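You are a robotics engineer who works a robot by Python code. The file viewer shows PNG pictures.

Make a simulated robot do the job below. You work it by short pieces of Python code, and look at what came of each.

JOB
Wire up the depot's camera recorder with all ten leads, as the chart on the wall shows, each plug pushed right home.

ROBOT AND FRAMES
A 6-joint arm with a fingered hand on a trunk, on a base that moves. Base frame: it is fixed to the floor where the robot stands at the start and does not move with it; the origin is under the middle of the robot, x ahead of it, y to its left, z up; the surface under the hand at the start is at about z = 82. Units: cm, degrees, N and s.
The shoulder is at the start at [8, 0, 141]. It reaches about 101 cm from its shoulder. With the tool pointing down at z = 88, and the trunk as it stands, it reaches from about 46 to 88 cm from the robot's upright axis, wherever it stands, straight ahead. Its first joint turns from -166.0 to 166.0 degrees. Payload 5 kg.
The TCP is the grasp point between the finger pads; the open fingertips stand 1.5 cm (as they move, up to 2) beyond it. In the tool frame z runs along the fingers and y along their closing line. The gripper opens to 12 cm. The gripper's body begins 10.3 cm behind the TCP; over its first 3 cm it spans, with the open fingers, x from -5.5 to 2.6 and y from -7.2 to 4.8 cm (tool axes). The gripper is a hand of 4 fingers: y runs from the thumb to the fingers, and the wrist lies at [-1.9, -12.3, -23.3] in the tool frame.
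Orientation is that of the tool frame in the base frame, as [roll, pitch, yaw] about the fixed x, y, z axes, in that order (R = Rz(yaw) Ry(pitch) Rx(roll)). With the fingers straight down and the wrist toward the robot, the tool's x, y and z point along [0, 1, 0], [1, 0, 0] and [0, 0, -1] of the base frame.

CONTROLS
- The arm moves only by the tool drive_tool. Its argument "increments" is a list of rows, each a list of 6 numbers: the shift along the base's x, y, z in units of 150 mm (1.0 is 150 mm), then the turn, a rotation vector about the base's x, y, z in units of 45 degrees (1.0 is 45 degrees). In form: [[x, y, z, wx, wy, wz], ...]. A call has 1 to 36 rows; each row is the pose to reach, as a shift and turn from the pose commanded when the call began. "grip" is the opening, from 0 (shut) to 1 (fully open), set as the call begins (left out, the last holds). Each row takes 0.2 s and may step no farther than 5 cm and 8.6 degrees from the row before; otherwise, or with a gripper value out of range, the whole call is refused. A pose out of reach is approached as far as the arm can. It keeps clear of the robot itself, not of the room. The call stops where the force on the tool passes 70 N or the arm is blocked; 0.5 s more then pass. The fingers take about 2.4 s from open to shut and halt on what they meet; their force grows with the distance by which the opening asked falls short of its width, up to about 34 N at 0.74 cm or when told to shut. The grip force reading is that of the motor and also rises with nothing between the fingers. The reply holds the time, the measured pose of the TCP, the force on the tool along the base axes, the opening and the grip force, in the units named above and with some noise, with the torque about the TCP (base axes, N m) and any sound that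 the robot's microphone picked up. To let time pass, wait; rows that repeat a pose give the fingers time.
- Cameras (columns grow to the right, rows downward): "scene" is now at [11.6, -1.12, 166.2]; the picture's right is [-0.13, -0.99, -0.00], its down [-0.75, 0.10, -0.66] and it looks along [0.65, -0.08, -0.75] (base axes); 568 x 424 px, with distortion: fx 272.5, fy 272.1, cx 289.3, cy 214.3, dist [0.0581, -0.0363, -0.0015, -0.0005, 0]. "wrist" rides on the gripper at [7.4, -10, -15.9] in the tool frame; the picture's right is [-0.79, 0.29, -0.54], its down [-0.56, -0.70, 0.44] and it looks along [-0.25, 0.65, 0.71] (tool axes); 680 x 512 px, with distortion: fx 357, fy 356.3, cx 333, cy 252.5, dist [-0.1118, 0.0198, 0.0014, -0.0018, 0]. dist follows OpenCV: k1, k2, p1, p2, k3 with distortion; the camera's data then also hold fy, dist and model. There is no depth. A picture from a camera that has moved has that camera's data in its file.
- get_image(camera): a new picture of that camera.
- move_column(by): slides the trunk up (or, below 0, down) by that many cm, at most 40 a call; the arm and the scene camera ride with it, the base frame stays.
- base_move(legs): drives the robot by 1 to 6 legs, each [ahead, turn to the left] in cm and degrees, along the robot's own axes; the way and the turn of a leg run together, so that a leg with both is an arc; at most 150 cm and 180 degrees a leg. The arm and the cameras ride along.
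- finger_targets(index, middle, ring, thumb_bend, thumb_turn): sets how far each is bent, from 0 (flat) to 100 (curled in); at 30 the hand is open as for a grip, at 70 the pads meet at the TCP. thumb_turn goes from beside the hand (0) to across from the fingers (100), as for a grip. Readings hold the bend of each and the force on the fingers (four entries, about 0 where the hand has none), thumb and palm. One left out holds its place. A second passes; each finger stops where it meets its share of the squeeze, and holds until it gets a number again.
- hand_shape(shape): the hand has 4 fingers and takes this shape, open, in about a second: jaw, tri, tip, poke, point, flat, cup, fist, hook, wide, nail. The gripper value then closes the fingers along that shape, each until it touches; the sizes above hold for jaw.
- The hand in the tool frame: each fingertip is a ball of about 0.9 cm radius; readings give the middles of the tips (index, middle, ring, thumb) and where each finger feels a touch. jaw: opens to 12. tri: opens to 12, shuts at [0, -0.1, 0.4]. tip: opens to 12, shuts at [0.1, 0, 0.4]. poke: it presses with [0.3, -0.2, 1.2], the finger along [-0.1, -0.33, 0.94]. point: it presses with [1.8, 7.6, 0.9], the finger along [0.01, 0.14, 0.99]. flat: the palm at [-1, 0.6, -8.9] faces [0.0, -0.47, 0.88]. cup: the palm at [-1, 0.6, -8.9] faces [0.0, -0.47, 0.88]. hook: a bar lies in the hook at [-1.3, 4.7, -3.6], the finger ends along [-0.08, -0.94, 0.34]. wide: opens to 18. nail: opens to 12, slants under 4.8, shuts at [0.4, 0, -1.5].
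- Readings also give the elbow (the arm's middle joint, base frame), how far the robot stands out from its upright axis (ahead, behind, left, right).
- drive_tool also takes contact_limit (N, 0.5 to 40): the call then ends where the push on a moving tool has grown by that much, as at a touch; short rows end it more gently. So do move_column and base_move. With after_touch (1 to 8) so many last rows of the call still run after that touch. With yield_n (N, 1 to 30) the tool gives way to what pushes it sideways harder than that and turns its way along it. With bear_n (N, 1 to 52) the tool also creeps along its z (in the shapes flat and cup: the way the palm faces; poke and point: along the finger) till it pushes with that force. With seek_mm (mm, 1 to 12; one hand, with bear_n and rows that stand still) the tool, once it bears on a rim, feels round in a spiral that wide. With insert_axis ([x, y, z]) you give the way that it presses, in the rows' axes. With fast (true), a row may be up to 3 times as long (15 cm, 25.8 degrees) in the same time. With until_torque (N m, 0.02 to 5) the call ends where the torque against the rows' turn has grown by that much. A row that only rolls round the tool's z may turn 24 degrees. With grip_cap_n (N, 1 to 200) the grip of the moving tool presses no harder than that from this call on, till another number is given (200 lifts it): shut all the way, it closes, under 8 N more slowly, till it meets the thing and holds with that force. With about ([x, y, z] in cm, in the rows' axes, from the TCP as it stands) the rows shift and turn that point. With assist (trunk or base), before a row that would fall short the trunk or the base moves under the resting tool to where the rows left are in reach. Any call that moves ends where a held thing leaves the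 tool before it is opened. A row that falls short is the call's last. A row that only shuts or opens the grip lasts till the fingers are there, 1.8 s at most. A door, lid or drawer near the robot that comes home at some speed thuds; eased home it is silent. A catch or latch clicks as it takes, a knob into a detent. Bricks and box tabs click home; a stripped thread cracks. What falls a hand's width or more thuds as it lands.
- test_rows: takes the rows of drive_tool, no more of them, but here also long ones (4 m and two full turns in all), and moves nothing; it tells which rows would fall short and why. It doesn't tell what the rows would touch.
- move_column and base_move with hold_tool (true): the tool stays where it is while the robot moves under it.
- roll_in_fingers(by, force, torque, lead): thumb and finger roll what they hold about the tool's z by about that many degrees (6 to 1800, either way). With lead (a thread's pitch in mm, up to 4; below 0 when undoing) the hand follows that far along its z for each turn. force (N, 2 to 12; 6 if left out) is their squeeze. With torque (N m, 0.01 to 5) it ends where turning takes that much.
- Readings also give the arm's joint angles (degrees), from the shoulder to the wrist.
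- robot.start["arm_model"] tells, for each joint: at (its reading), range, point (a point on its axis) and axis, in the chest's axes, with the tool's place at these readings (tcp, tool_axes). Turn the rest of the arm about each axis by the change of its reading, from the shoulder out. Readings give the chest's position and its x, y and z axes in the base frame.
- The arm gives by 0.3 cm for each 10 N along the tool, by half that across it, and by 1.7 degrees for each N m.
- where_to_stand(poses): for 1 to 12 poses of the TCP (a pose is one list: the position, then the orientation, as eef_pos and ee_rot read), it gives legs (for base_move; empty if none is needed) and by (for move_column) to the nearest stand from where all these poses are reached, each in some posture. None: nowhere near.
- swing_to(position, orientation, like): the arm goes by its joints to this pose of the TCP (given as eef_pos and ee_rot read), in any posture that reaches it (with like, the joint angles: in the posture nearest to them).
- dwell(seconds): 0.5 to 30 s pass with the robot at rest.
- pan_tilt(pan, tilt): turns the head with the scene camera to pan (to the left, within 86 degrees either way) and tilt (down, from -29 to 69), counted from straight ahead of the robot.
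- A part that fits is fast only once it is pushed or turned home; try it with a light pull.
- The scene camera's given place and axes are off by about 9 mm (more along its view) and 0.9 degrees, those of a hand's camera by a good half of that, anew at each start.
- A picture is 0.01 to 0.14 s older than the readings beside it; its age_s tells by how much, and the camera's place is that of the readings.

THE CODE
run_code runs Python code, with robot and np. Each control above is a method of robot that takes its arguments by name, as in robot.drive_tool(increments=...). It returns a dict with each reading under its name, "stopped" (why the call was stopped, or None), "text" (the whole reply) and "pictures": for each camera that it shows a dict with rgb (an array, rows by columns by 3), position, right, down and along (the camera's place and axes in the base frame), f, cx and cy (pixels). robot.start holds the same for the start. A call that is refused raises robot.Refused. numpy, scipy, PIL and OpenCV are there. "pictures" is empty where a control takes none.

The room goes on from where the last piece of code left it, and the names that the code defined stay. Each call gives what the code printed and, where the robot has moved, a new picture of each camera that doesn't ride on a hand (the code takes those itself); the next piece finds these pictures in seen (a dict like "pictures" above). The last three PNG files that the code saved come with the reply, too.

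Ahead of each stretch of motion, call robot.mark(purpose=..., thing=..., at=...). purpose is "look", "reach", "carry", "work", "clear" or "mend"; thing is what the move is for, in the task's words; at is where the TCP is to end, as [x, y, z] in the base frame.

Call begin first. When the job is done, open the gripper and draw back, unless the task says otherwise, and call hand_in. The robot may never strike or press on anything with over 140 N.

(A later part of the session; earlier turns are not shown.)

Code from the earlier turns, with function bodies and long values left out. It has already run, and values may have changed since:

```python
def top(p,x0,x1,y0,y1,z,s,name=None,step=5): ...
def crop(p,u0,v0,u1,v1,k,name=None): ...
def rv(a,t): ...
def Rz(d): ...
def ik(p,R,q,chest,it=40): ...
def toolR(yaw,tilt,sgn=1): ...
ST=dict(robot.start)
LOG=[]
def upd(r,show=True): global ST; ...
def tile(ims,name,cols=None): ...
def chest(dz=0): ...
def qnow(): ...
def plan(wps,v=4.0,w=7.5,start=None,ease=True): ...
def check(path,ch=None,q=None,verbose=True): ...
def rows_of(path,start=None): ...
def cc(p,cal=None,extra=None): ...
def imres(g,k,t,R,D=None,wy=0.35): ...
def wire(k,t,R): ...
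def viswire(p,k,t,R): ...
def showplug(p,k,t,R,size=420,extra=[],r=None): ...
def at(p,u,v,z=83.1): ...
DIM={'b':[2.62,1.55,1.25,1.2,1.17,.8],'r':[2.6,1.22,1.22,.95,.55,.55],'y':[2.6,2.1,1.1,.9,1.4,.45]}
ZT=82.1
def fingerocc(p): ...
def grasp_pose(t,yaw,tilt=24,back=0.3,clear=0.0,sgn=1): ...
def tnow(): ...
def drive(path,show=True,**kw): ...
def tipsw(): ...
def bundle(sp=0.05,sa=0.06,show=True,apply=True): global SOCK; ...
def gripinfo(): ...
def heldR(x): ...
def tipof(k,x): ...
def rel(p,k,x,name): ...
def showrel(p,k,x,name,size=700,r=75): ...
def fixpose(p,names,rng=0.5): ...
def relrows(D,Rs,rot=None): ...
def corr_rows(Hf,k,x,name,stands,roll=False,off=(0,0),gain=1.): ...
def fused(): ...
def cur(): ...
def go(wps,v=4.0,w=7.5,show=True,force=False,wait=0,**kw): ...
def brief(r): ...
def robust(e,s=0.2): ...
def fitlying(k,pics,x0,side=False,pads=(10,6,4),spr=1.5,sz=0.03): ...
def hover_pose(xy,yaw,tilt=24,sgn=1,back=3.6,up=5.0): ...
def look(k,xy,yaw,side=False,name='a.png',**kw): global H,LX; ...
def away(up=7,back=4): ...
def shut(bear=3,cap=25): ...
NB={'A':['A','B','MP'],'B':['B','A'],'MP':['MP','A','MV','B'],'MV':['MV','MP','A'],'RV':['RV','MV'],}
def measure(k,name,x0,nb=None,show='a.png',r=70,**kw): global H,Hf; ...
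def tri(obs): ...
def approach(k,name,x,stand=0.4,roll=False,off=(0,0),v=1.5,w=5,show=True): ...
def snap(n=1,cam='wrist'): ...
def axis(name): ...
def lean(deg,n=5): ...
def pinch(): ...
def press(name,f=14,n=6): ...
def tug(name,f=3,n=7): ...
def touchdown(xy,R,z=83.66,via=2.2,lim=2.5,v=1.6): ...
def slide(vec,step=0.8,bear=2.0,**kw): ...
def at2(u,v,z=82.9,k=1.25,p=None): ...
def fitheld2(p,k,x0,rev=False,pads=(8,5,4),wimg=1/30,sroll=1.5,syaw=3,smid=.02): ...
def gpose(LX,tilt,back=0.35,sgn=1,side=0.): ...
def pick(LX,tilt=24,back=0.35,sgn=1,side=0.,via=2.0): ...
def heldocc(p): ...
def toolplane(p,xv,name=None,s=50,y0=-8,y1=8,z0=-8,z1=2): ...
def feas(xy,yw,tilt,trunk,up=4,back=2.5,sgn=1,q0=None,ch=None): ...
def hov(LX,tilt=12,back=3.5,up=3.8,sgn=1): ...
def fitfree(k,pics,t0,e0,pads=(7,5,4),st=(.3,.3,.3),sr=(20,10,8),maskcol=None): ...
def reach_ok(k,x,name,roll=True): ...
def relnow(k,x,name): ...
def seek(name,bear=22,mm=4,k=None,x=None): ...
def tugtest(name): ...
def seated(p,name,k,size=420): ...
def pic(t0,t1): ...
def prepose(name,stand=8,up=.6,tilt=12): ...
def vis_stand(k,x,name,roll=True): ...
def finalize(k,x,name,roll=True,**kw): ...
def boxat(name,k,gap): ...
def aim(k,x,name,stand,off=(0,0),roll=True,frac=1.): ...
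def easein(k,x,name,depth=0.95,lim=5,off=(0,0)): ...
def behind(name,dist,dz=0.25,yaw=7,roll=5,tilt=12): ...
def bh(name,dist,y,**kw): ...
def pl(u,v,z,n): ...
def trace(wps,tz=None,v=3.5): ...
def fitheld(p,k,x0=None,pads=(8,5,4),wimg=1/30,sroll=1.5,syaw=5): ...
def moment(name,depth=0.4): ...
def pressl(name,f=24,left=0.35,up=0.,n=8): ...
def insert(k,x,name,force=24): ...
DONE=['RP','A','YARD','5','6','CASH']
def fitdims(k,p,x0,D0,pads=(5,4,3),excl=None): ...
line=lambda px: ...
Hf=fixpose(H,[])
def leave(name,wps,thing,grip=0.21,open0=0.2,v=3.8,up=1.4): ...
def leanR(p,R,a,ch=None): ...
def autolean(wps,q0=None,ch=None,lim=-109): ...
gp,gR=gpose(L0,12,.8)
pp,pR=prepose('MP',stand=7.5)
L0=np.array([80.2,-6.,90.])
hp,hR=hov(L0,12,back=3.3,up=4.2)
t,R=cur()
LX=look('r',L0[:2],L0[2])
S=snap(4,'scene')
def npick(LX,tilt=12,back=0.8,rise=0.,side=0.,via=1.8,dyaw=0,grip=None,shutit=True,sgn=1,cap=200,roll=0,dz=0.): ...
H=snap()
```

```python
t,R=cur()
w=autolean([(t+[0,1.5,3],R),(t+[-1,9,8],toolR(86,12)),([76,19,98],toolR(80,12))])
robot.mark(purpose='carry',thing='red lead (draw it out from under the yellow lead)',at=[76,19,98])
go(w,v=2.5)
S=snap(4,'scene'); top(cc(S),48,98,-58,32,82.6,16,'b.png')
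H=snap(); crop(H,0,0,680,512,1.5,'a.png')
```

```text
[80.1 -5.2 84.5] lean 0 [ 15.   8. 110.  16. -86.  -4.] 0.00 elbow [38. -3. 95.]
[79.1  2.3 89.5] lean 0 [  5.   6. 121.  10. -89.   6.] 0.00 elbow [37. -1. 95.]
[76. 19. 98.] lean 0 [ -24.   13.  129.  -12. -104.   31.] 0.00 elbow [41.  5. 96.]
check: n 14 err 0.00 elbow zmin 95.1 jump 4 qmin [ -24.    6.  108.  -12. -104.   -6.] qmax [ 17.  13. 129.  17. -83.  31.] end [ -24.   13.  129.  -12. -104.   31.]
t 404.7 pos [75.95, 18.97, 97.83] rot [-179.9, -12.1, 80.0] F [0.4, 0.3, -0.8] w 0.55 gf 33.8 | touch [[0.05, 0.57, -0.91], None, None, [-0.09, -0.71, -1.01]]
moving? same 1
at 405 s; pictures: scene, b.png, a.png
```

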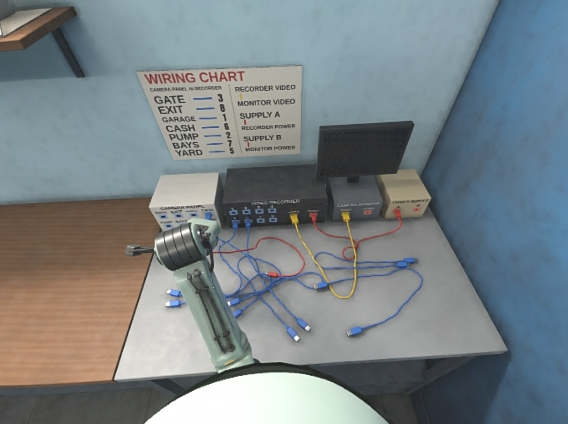

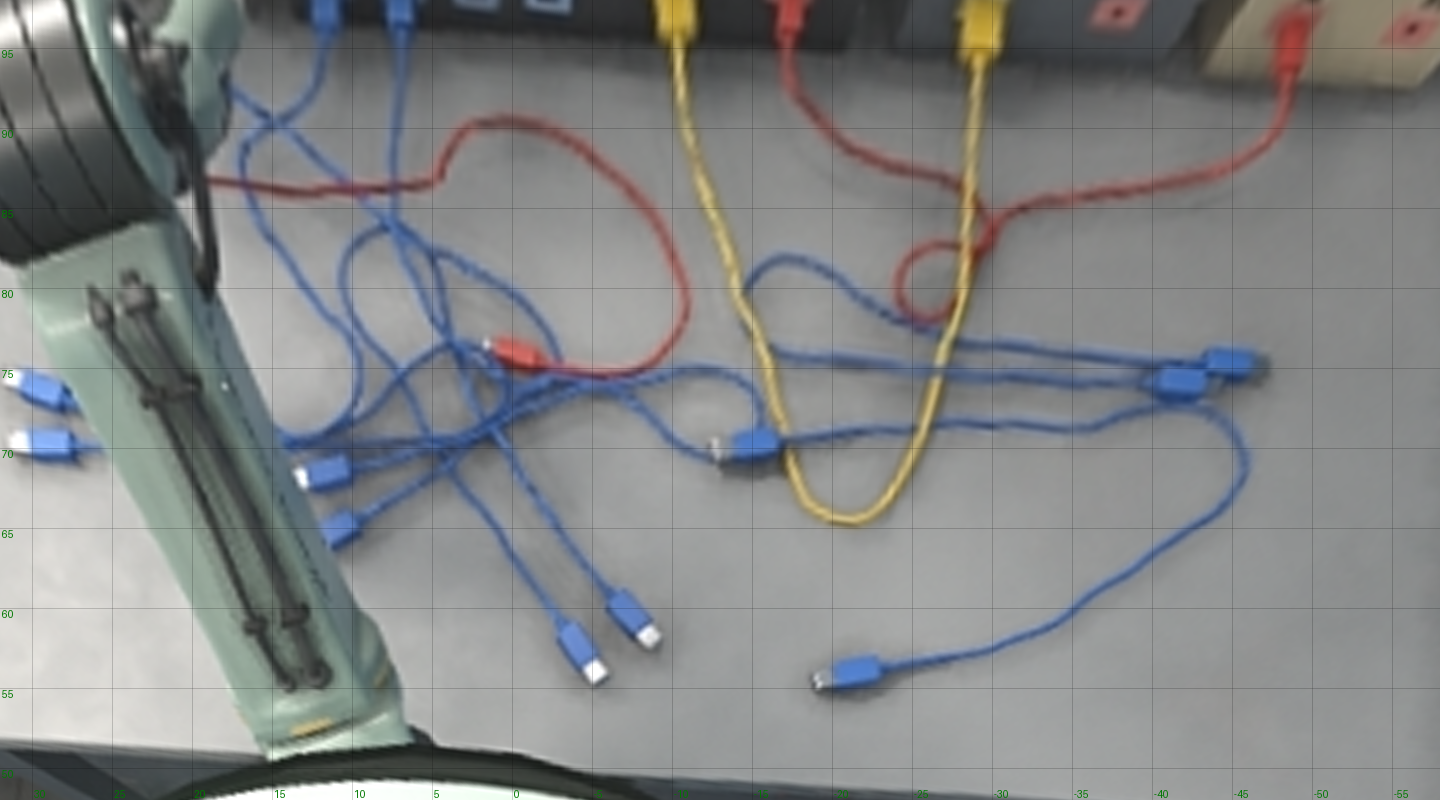

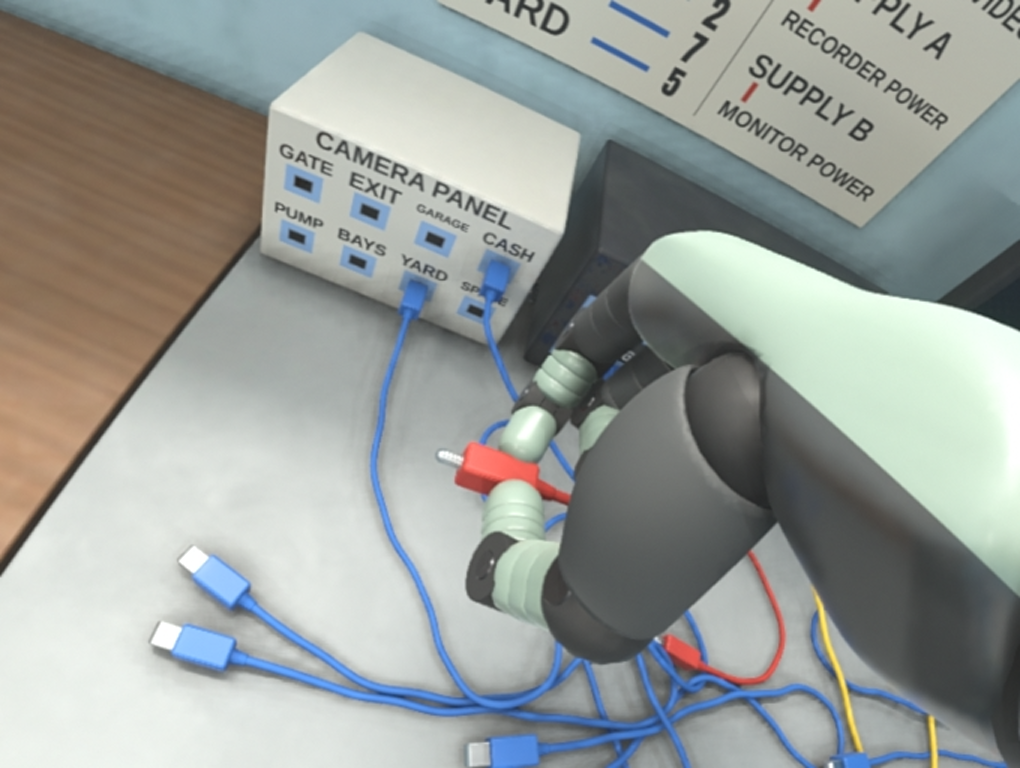

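```python
Hpanel=H
pp,pR=prepose('MP',stand=7.5)
w=autolean([([77,-3,101],toolR(50,12)),([81,-26,95],toolR(12,12)),(pp,pR)])
robot.mark(purpose='carry',thing='red lead plug to monitor POWER',at=[float(v) for v in pp])
go(w,v=3.2)
x=measure('r','MP',[0.9,-.1,-1.0,-12,2,0],syaw=6,sroll=3)
print(ST['fingertips'][0],ST['fingertips'][3])
S=snap(4,'scene'); top(cc(S),48,98,-58,32,82.6,16,'b.png')
```

```text
[ 77.  -3. 101.] lean 3 [  -0.   11.  137.  -16. -109.   34.] 0.00 elbow [41. -0. 96.]
[ 81. -26.  95.] lean 0 [  19.   20.  112.  -26. -100.   51.] 0.00 elbow [45. -6. 98.]
[ 86.5 -35.6  85.5] lean 0 [ 24.  28.  80. -31. -84.  70.] 0.00 elbow [ 50.  -9. 101.]
check: n 21 err 0.00 elbow zmin 95.7 jump 8 qmin [ -22.   11.   80.  -31. -109.   31.] qmax [ 24.  28. 137. -12. -84.  70.] end [ 24.  28.  80. -31. -84.  70.]
t 409.4 pos [86.55, -35.59, 85.51] rot [-179.9, -11.7, -3.5] F [0.5, 0.0, 0.5] w 0.54 gf 34.1 | touch [[0.08, 0.61, -0.83], None, None, [-0.11, -0.63, -0.98]]
moving? same 2
fix ['MP'] [-0.031  0.034 -0.027 -0.001  0.005  0.006] cam-eef [ 0.028 -0.06   0.079]
held [  0.79   -0.09   -0.79  -16.      5.213  -2.338] dims [2.62 1.21 1.22 0.95] rms 3.4 | tip rel [-4.63   0.269 -0.208] ang [-1.923  4.345  5.099]
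[0.44, 1.14, -1.43] [0.24, -1.44, -1.66]
at 409 s; pictures: scene, a.png, b.png
```

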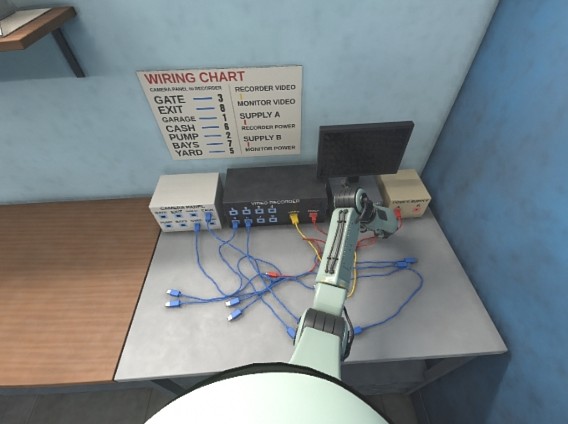

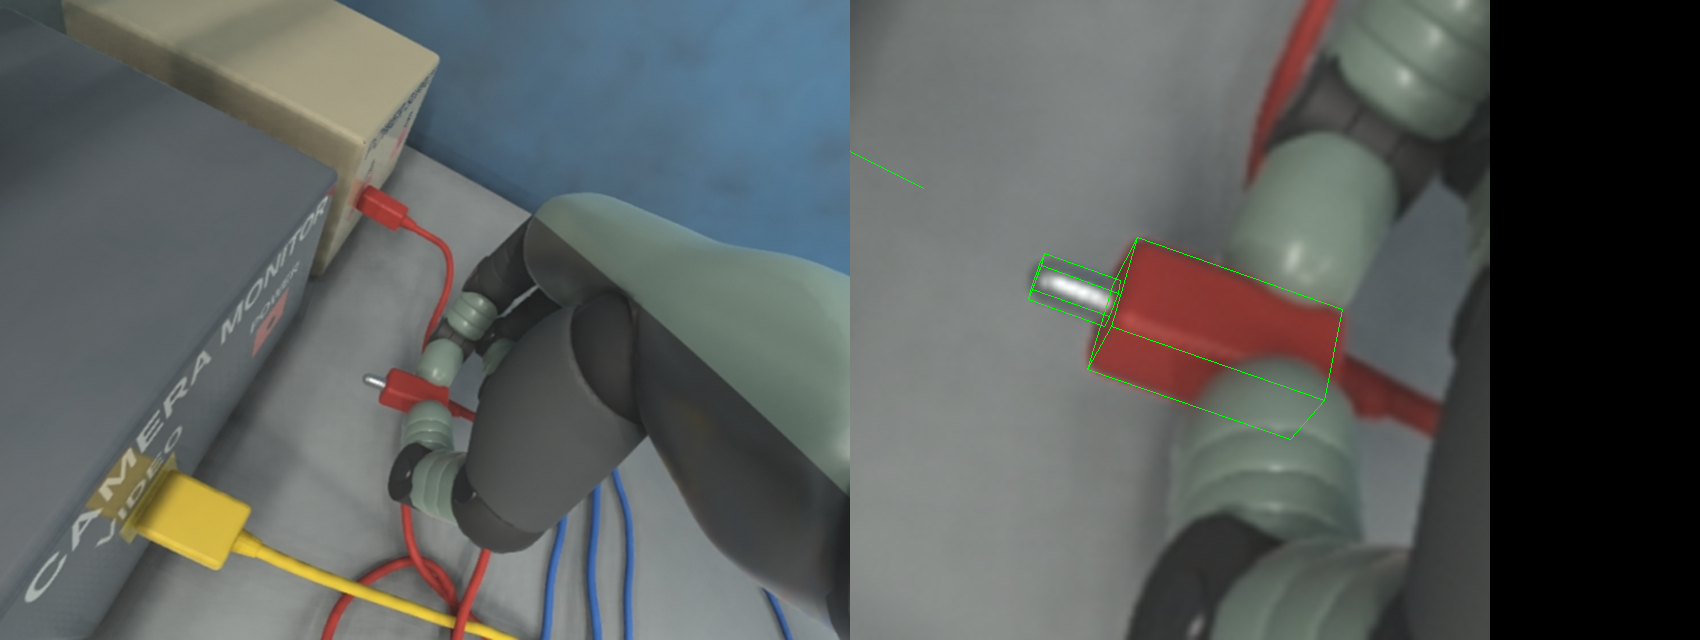

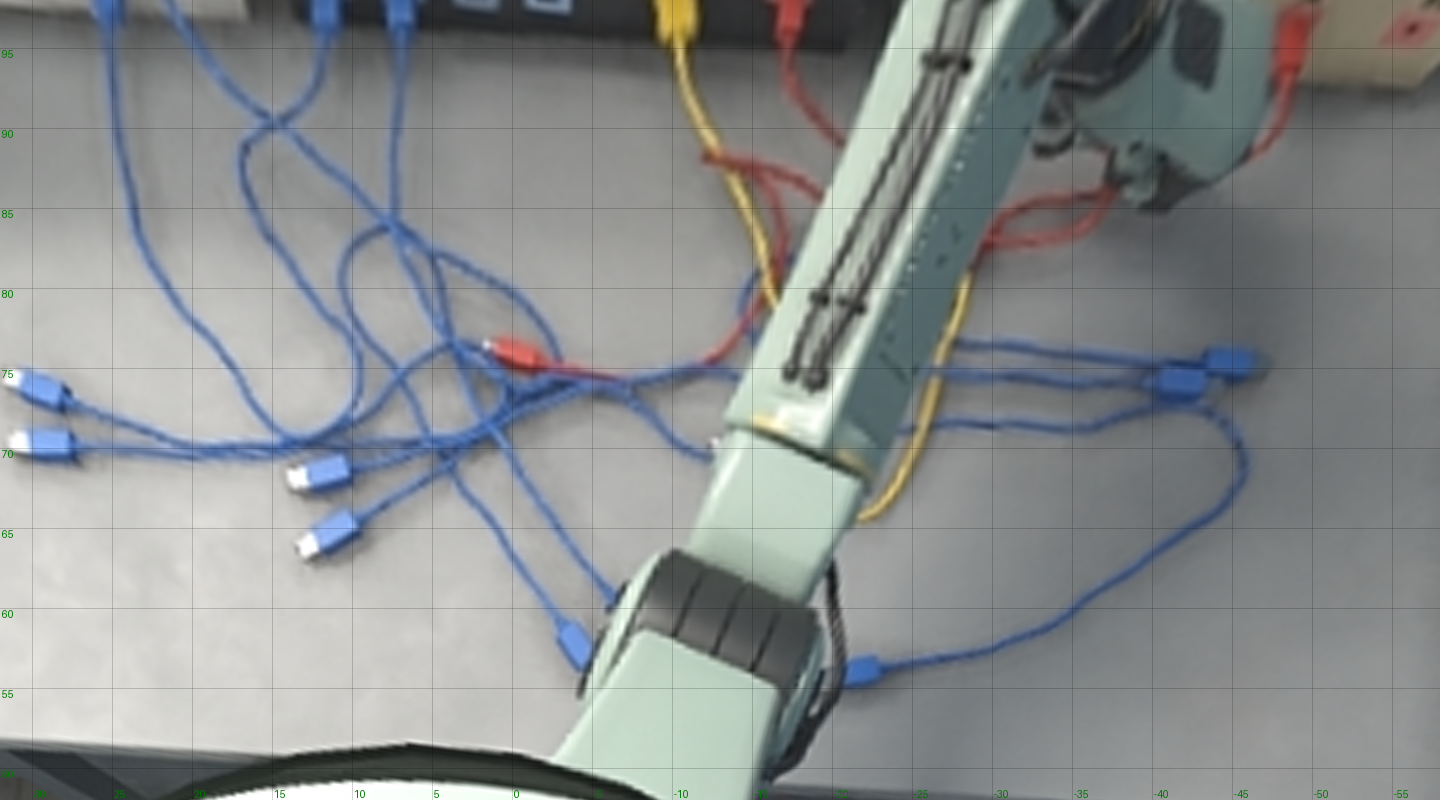

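```python
def midavg(n=6):
    M=[]
    for r in LOG[::-1]:
        tc=r.get('touch')
        if not tc or tc[0] is None or tc[3] is None or r['grip_force']<5: break
        M.append((np.array(tc[0])+np.array(tc[3]))/2)
        if len(M)>=n: break
    return np.mean(M,0) if M else gripinfo()
def measure(k,name,x0,nb=None,show='a.png',r=70,**kw):
    global H,Hf
    H=snap(); H['mid']=midavg(); x,_,cst=fitheld(H,k,x0,**kw); Hf=fixpose(H,nb or NB.get(name,[name])); d,a=rel(Hf,k,x,name)
    print('mid',H['mid'].round(2),'held',x[:6],'dims',x[6:10].round(2),'rms %.1f'%cst,'| tip rel',d,'ang',a)
    if show: tile([crop(H,0,0,680,512,1.25),showrel(Hf,k,x,name,640,r)],show)
    return x
x=measure('r','MP',x,syaw=6,sroll=3)
assert reach_ok('r',x,'MP')
robot.mark(purpose='work',thing='red lead plug into monitor POWER',at=[float(v) for v in aim('r',x,'MP',-.9)[0]])
d=easein('r',x,'MP',depth=0.9,lim=4)
hd=ST.get('heard')
if not hd:
    r=seek('MP',18,4,'r',x) if d[0]<.45 else pressl('MP',16,.15)
    hd=r.get('heard')
print(relnow('r',x,'MP'),hd,moment('MP'),ST['fingertips'][0],ST['fingertips'][3])
H=snap(); crop(H,220,230,440,430,4,'b.png')
```

```text
fix ['MP'] [-0.031  0.036 -0.028 -0.001  0.005  0.007] cam-eef [ 0.028 -0.06   0.079]
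mid [-0.01 -0.06 -0.94] held [  0.817  -0.144  -0.868 -15.985   5.03   -2.623] dims [2.62 1.2  1.21 0.95] rms 3.4 | tip rel [-4.619  0.318 -0.127] ang [-2.222  4.348  4.915]
deep reach [ 22.  38.  63. -30. -79.  82.] 0.00
t 412.8 pos [91.35, -35.94, 85.59] rot [-177.2, -16.0, -9.2] F [-1.1, -0.1, -0.6] w 0.54 gf 34.1 | touch [[0.13, 0.58, -0.88], None, None, [-0.03, -0.68, -1.01]] | STOP stopped in row 12: the force on the tool changed by as much as was asked; the commanded po
now [ 0.046 -0.109  0.104] [0.02, -0.02, 0.02]
t 417.7 pos [92.28, -36.11, 85.28] rot [-177.1, -16.1, -9.4] F [-4.1, 2.6, 2.3] w 0.47 gf 34.1 | mean force [-5.53, 0.67, -0.26] | touch [[0.07, 0.57, -0.9], None, None, [-0.07, -0.68, -0.99]] | heard snap | the tool went since the first touch [1.01, -0.22, -0.22] | STOP stopped in row 4: it sank and bears again, or is held from two sides; the commanded pose i
[ 1.055 -0.211 -0.131] snap (array([-4.245,  2.355,  2.3  ]), array([ 0.027,  0.031, -0.041])) [0.44, 1.14, -1.43] [0.01, -1.39, -1.69]
at 418 s; pictures: scene, a.png, b.png
```

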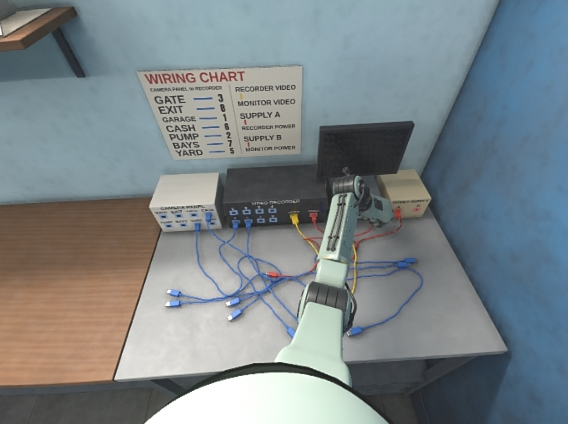

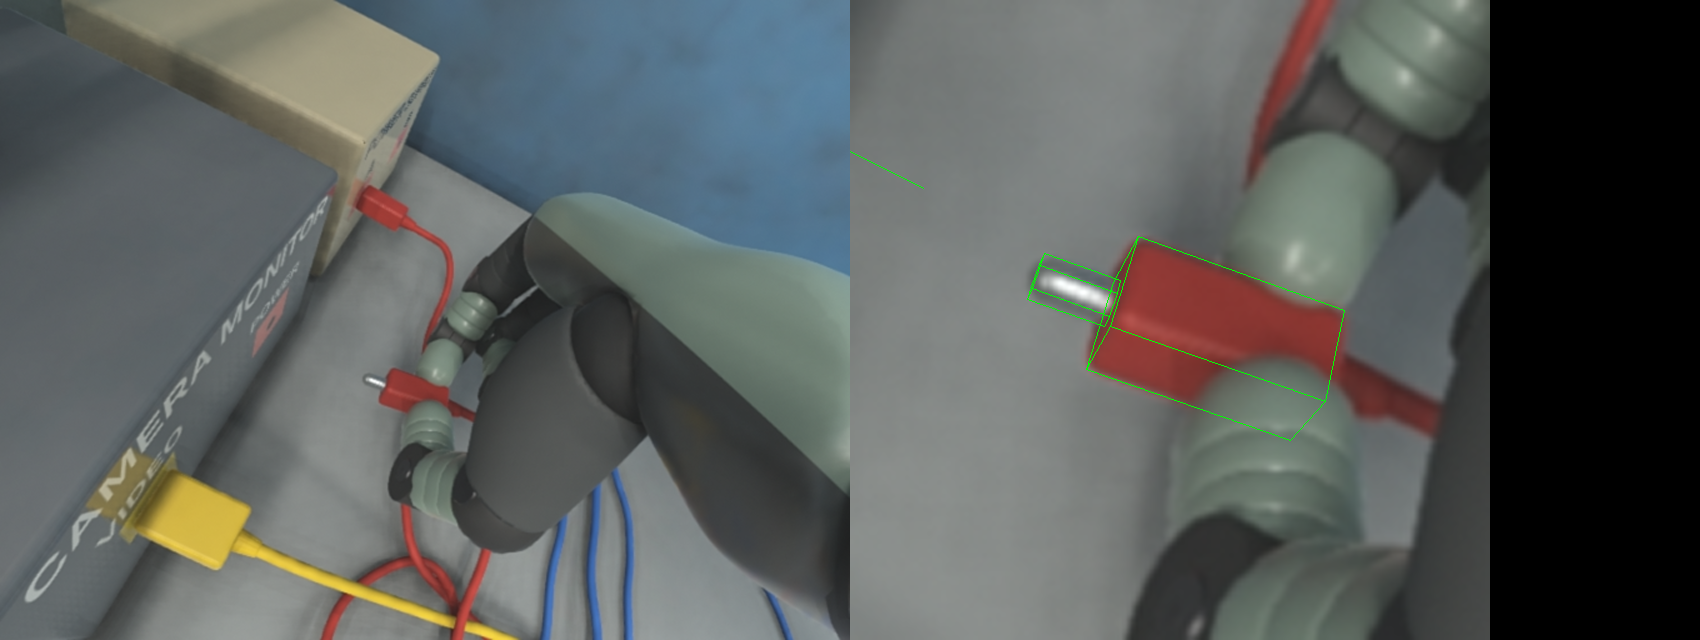

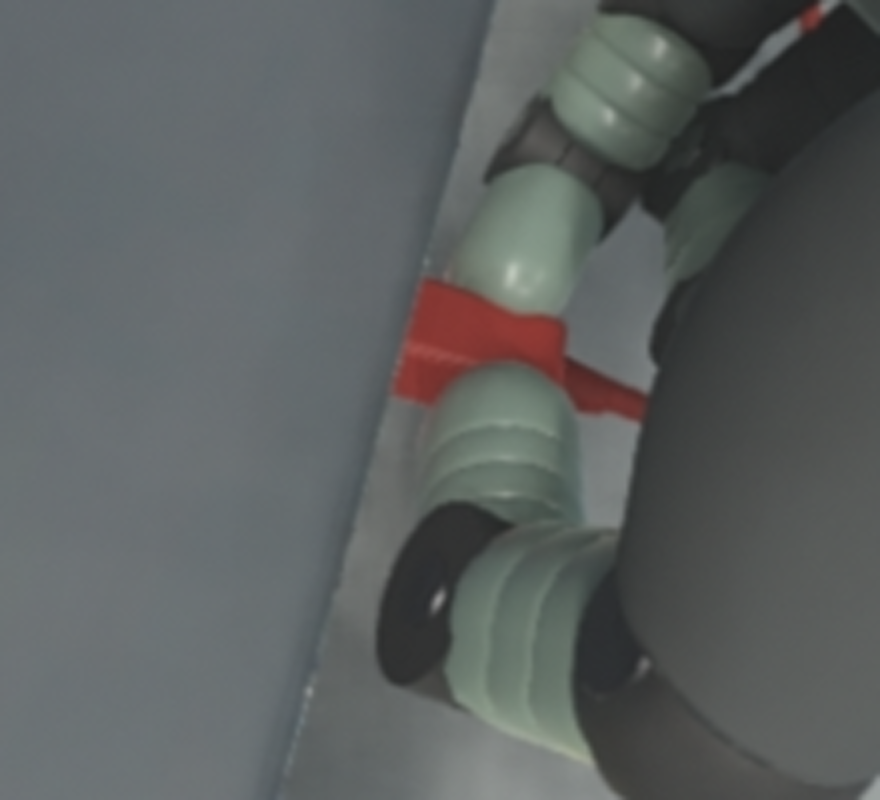

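```python
robot.mark(purpose='work',thing='red lead plug in monitor POWER (light pull)',at=[92.0,-36.1,85.3])
ok=tugtest('MP'); print(ok)
if ok:
    DONE.append('MP')
    L0=np.array([75.3,-0.2,72.]); hp,hR=hov(L0,12,back=3.3,up=5.2); t,R=cur()
    w=autolean([(t+[-7,1,7],toolR(5,12)),([75,-17,96],toolR(40,12)),(hp+[0,-2,4],toolR(68,12)),(hp,hR)])
    leave('MP',w,'other plug of the red lead',grip=0.19,open0=0.19)
    H=snap(); Hf=fixpose(H,[]); crop(H,0,0,680,512,2,'a.png'); top(cc(Hf),66,86,-10,10,83.2,45,'b.png',step=2)
```

```text
t 419.3 pos [91.98, -36.16, 85.23] rot [-177.1, -16.1, -9.3] F [4.9, 1.5, 1.6] w 0.47 gf 33.4 | mean force [2.0, 1.26, 1.09] | touch [[0.02, 0.57, -0.93], None, None, [-0.11, -0.7, -1.0]]
tug: moved -0.21 force 4.8
True
[ 85.  -35.2  92.2] lean 0 [ 26.  28.  93. -26. -91.  56.] 0.00 elbow [ 49. -10. 101.]
[ 75. -17.  96.] lean 0 [  20.    8.  131.   -9. -101.   29.] 0.00 elbow [38. -3. 95.]
[74.1 -5.7 90.8] lean 0 [ 13.  -1. 131.   4. -92.  15.] 0.00 elbow [33. -1. 94.]
[74.1 -3.7 86.8] lean 0 [ 11.  -4. 127.   5. -85.  12.] 0.00 elbow [30. -0. 94.]
t 421.4 pos [91.99, -36.17, 85.21] rot [-177.2, -16.0, -9.3] F [0.2, 1.0, 0.2] w 2.31 gf 0.0 | mean force [0.35, 0.25, 0.19]
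check: n 15 err 0.00 elbow zmin 95.3 jump 10 qmin [  11.   -4.   71.  -30. -101.   12.] qmax [ 27.  35. 133.   5. -83.  79.] end [ 11.  -4. 127.   5. -85.  12.]
t 424.9 pos [74.16, -3.8, 86.62] rot [179.9, -12.0, 72.0] F [0.8, -0.2, -0.6] w 2.24 gf 0.1
fix [] [0. 0. 0. 0. 0. 0.] cam-eef [-0.068 -0.086  0.063]
at 425 s; pictures: scene, a.png, b.png
```

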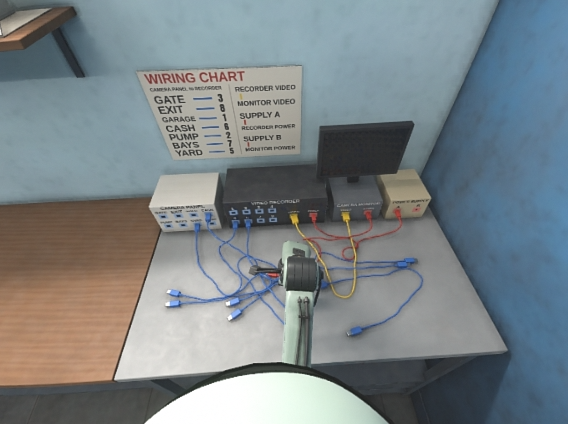

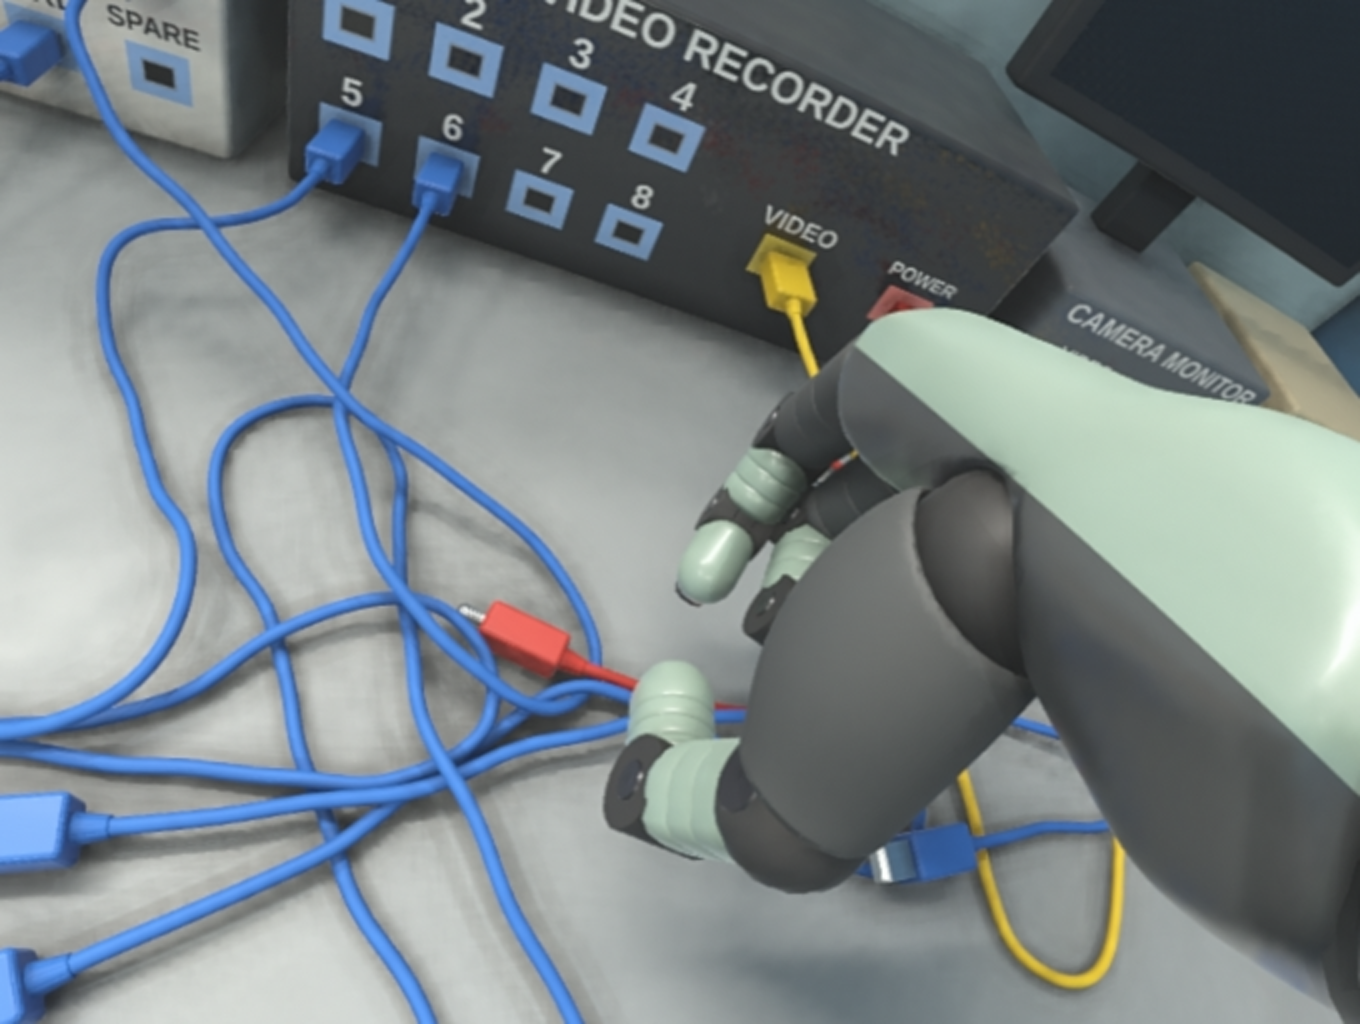

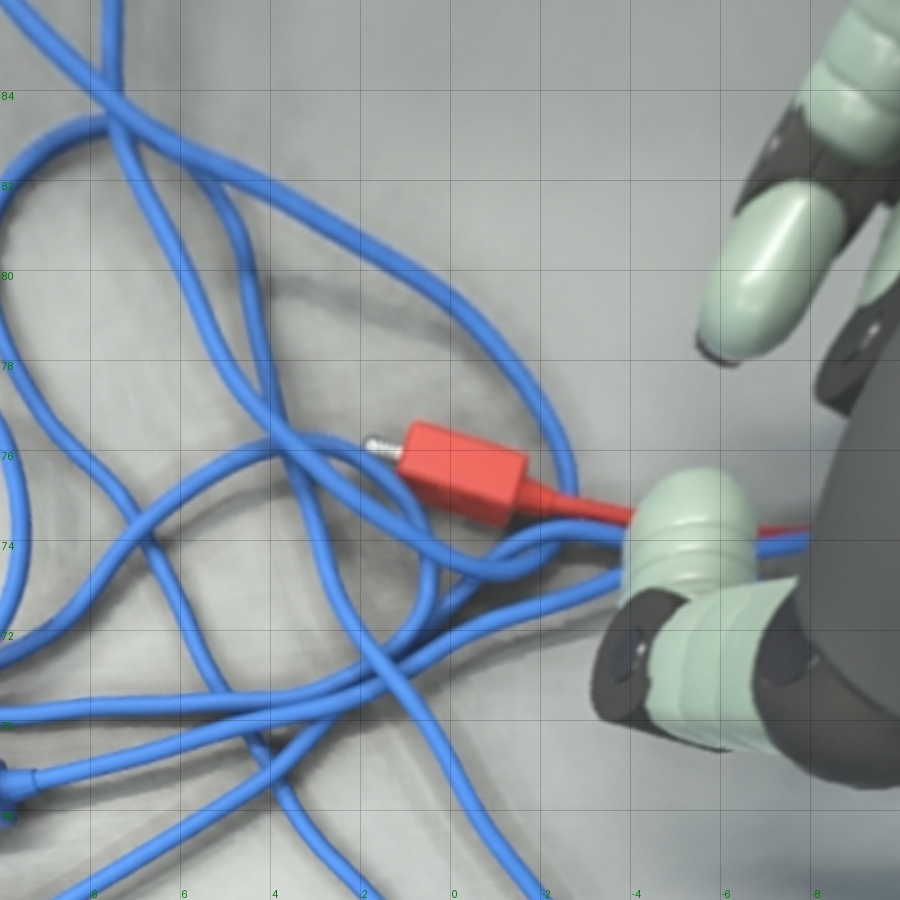

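```python
xx,(tt,RR),cst=fitfree('r',[Hf],[75.6,-0.3,82.8],[0,3,75],st=(.4,.4,.12),sr=(6,6,8),maskcol='b')
print(xx,cst); showplug(Hf,'r',tt,RR,700).save('a.png')
```

```text
[75.627 -0.224 82.833 -2.043  1.089 72.654] 2.763801541794628
at 425 s; pictures: a.png
```

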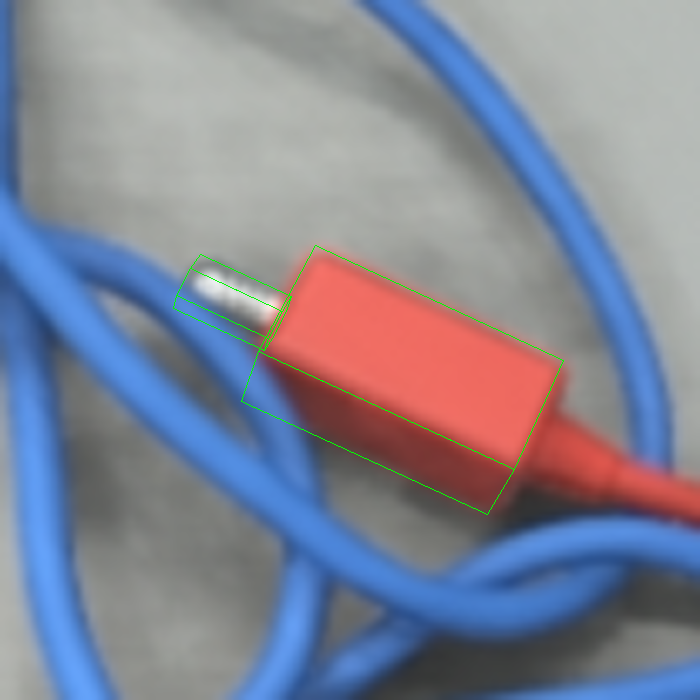

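```python
LX=np.array([75.63,-0.22,72.7])
robot.mark(purpose='reach',thing='other plug of the red lead',at=[float(v) for v in gpose(LX,12,.55)[0]])
ok=npick(LX,12,back=0.55,roll=13,grip=0.16,via=2.2,shutit=False,side=-0.1)
t,R=cur(); print(t+R@np.array(ST['fingertips'][0]), t+R@np.array(ST['fingertips'][3]),ST.get('touch'))
H=snap(); crop(H,200,200,480,460,4,'a.png')
```

```text
t 428.6 pos [75.14, -0.6, 82.12] rot [-166.8, -11.7, 70.3] F [-0.6, 0.8, 1.5] w 2.01 gf 0.1 | STOP stopped in row 8: the force on the tool changed by as much as was asked; the commanded pos
off [-0.065  0.092  0.24 ]
[77.225 -1.192 83.136] [73.616 -0.202 84.138] None
moving? same 2
at 429 s; pictures: scene, a.png
```

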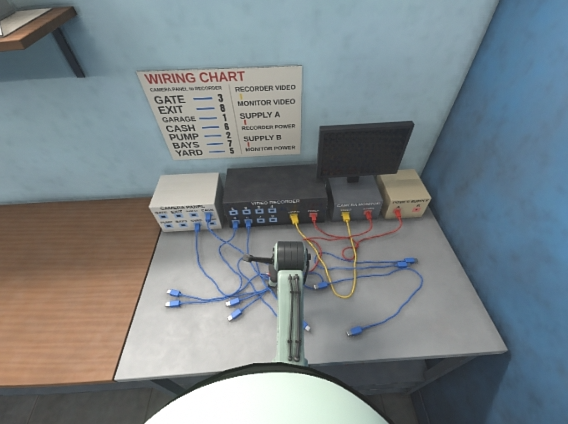

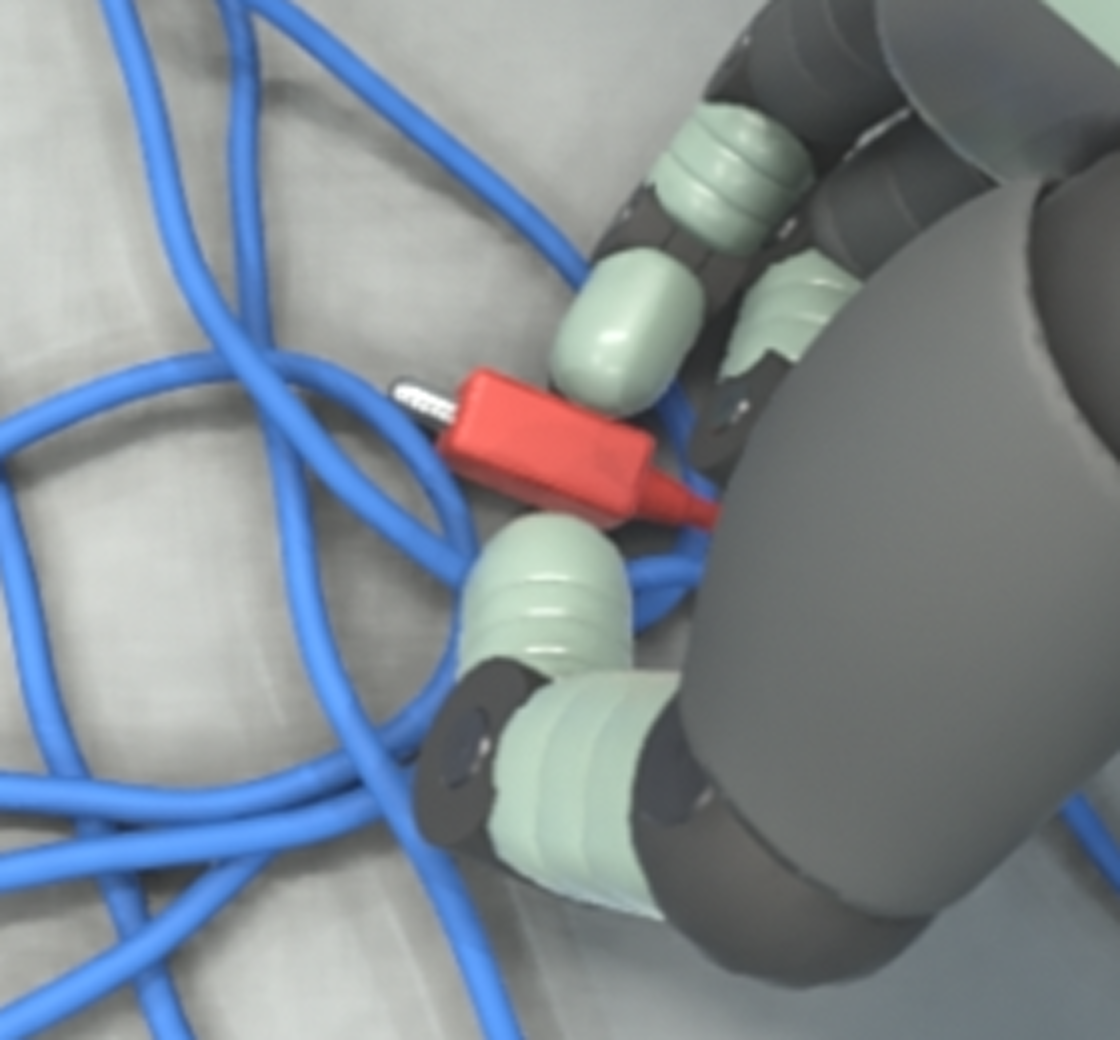

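```python
t,R=cur(); I=R@np.array(ST['fingertips'][0]); d=Rz(72.7)[:,0]
robot.mark(purpose='reach',thing='other plug of the red lead',at=[75.2,-0.6,81.7])
rows=[[0,0,-.15*min(1,(i+1)/4)/15]+[float(v) for v in -d*9*(i+1)/8/45] for i in range(8)]
upd(robot.drive_tool(increments=rows,about=[float(v) for v in I],contact_limit=4))
t,R=cur(); print(t+R@np.array(ST['fingertips'][0]), t+R@np.array(ST['fingertips'][3]),ST.get('touch'))
H=snap(); crop(H,200,200,480,460,4,'a.png')
```

```text
t 430.5 pos [75.04, -0.51, 81.96] rot [-173.2, -11.9, 71.5] F [-0.1, 0.9, 2.5] w 2.0 gf 0.1 | STOP stopped in row 7: the force on the tool changed by as much as was asked; the commanded pos
[77.033 -1.027 83.076] [73.412 -0.074 83.801] None
moving? same 2
at 430 s; pictures: scene, a.png
```

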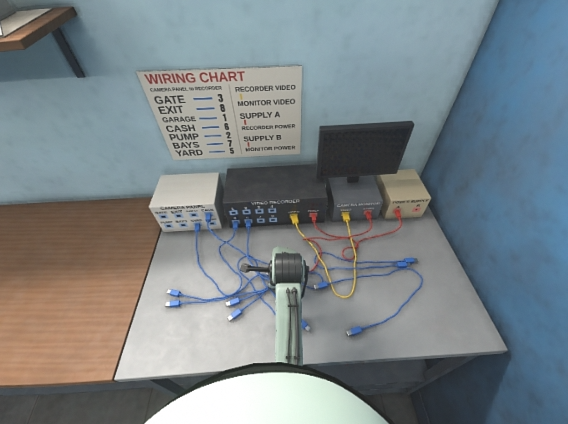

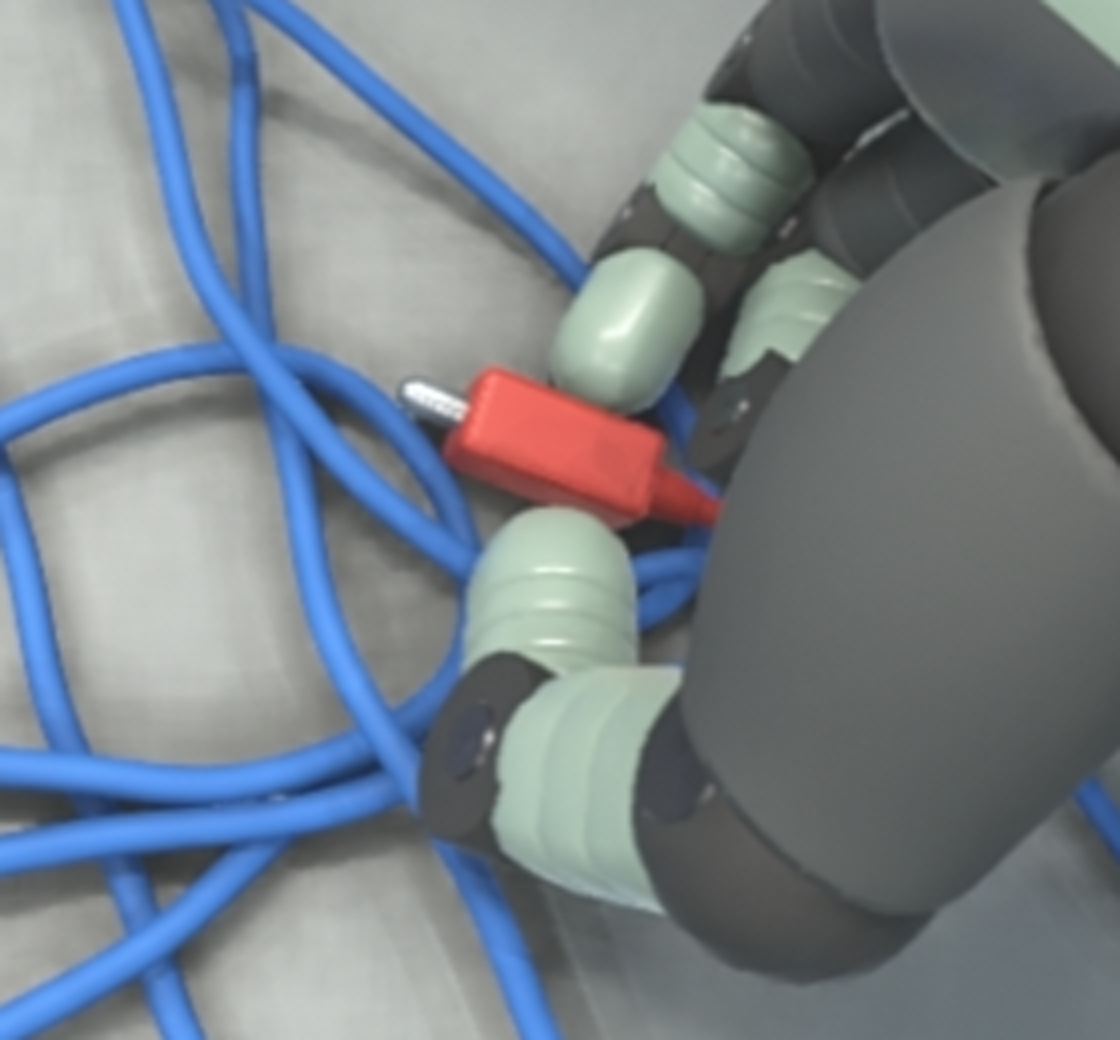

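```python
t,R=cur(); I=R@np.array(ST['fingertips'][3]); d=Rz(72.7)[:,0]
robot.mark(purpose='reach',thing='other plug of the red lead',at=[75.2,-0.6,82.1])
rows=[[0,0,0]+[float(v) for v in -d*5.5*(i+1)/4/45] for i in range(4)]
upd(robot.drive_tool(increments=rows,about=[float(v) for v in I],contact_limit=4))
upd(robot.drive_tool(increments=[[0]*6]*4,grip=0,grip_cap_n=200,bear_n=3,insert_axis=[0,0,-1]))
t,R=cur(); print(t+R@np.array(ST['fingertips'][0]), t+R@np.array(ST['fingertips'][3]),ST.get('touch'),ST['fingertips'])
H=snap(); crop(H,200,200,480,460,4,'a.png')
```

```text
t 431.7 pos [75.23, -0.5, 82.11] rot [-179.1, -12.0, 72.6] F [-1.9, 0.7, 3.4] w 2.0 gf 0.1
t 433.7 pos [75.34, -0.67, 82.27] rot [-179.3, -12.1, 72.8] F [0.4, -0.3, 2.8] w 0.49 gf 34.7 | mean force [0.06, 1.32, 3.89] | touch [[-0.01, 0.61, -0.62], None, None, [-0.03, -0.73, -0.77]]
[76.6   -0.728 83.577] [73.89  -0.401 83.926] [[-0.01, 0.61, -0.62], None, None, [-0.03, -0.73, -0.77]] [[0.58, 1.22, -1.29], [-1.13, -0.3, -6.87], [-3.26, -0.59, -7.73], [0.17, -1.47, -1.7]]
at 434 s; pictures: scene, a.png
```

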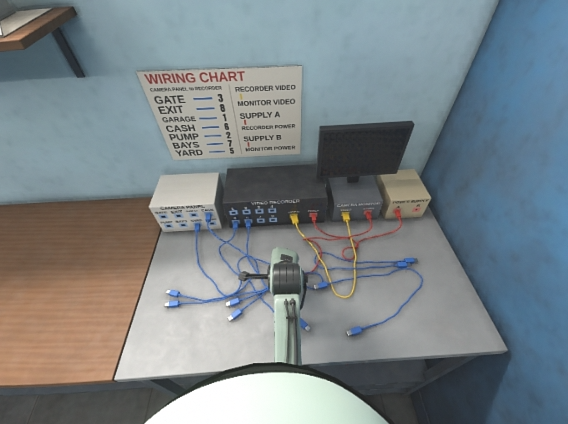

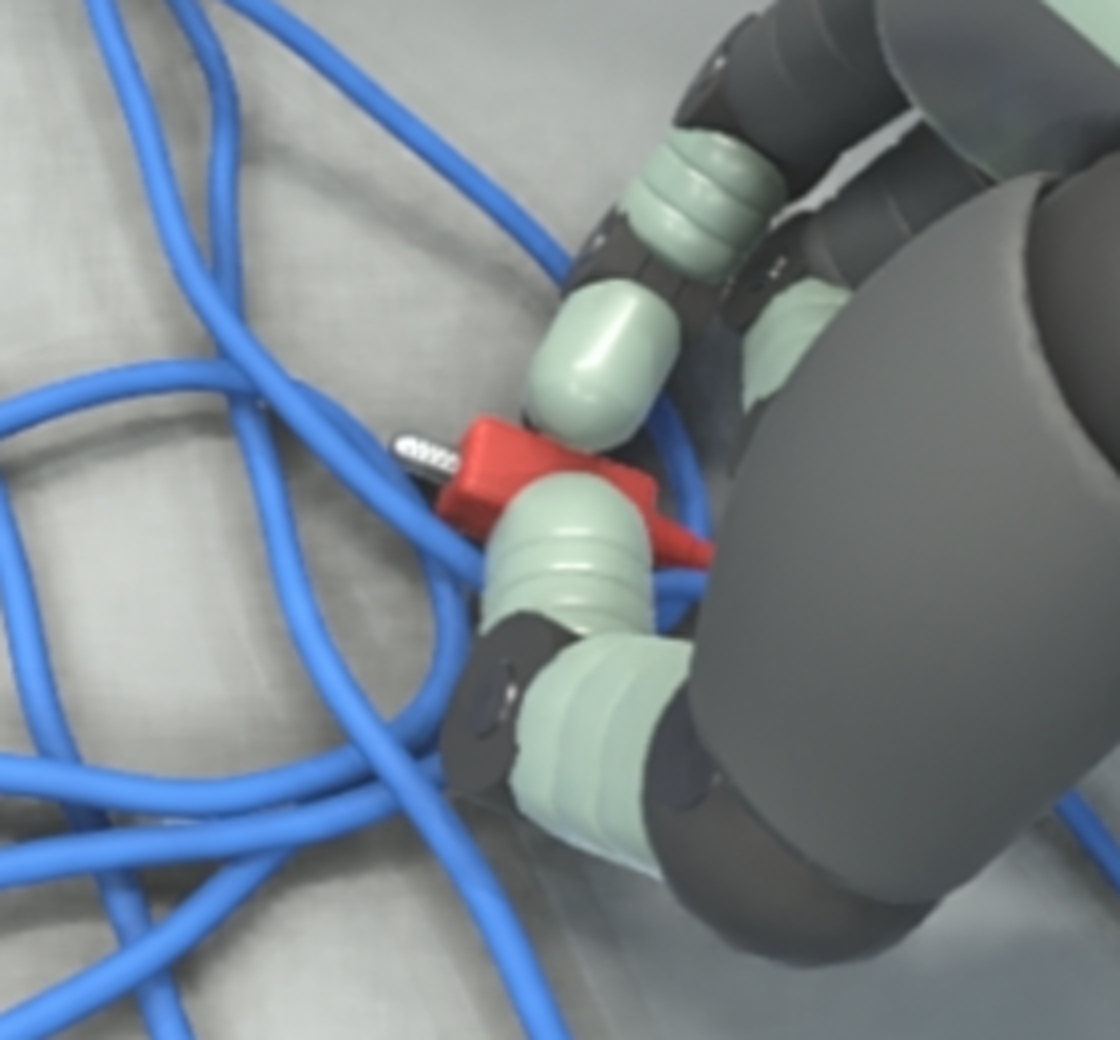

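```python
t,R=cur()
robot.mark(purpose='carry',thing='red lead plug to supply B',at=[float(v) for v in prepose('B',7.5)[0]])
go([(t+[.2,0,2.5],R),(t+[0,-2.5,8],toolR(66,12))],v=2.0)
H=snap(); crop(H,0,0,680,512,1.5,'a.png'); print(ST['fingertips'][0],ST['fingertips'][3])
S=snap(4,'scene'); top(cc(S),48,98,-58,32,82.6,16,'b.png')
pp,pR=prepose('B',stand=7.5)
w=autolean([([72,-16,97],toolR(45,12)),([76,-38,95],toolR(12,12)),(pp+[-2,2,2],pR),(pp,pR)])
xg=np.r_[.8,-.1,-.45,-12,3,0,DIM['r']]
q=qnow()
for p,R in plan(w,8,15): q=ik(p,R,q,chest())[0]
for tz in (135,132,129,126):
    ch=chest().copy(); ch[2]=tz; print(tz,ik(*aim('r',xg,'B',-1.8),q,ch,100)[:2])
```

```text
check: n 6 err 0.01 elbow zmin 999.0 jump 3 qmin [  6.  -4. 120.  -1. -90.  15.] qmax [  7.  -0. 129.   3. -78.  20.] end [  7.  -0. 129.  -1. -90.  20.]
t 435.2 pos [75.18, -3.03, 90.17] rot [-179.8, -12.1, 65.7] F [0.1, -0.7, 0.5] w 0.42 gf 34.1 | touch [[-0.03, 0.59, -0.67], None, None, [0.02, -0.75, -0.79]]
moving? same 1
[0.58, 1.22, -1.29] [0.17, -1.47, -1.7]
[ 72. -16.  97.] lean 0 [  22.    6.  137.   -5. -104.   24.] 0.00 elbow [37. -3. 95.]
[ 76. -38.  95.] lean 0 [ 36.  21. 110. -16. -95.  40.] 0.00 elbow [ 44. -11.  98.]
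[ 83.5 -51.   87.5] lean 0 [ 38.  37.  68. -24. -75.  59.] 0.00 elbow [ 51. -17. 105.]
[ 85.5 -53.   85.5] lean 0 [ 38.  42.  55. -25. -68.  62.] 0.01 elbow [ 53. -19. 107.]
135 (array([ 34.855,  62.081,  16.   , -33.832, -53.651,  80.022]), np.float64(0.5562495083342985))
132 (array([ 34.856,  57.088,  31.202, -30.282, -62.775,  73.31 ]), np.float64(0.007044942386386062))
129 (array([ 34.855,  56.13 ,  38.221, -28.914, -68.051,  70.02 ]), np.float64(0.0019102085643001726))
126 (array([ 34.855,  56.183,  43.138, -28.062, -72.42 ,  67.502]), np.float64(0.001307807345760748))
at 435 s; pictures: scene, a.png, b.png
```

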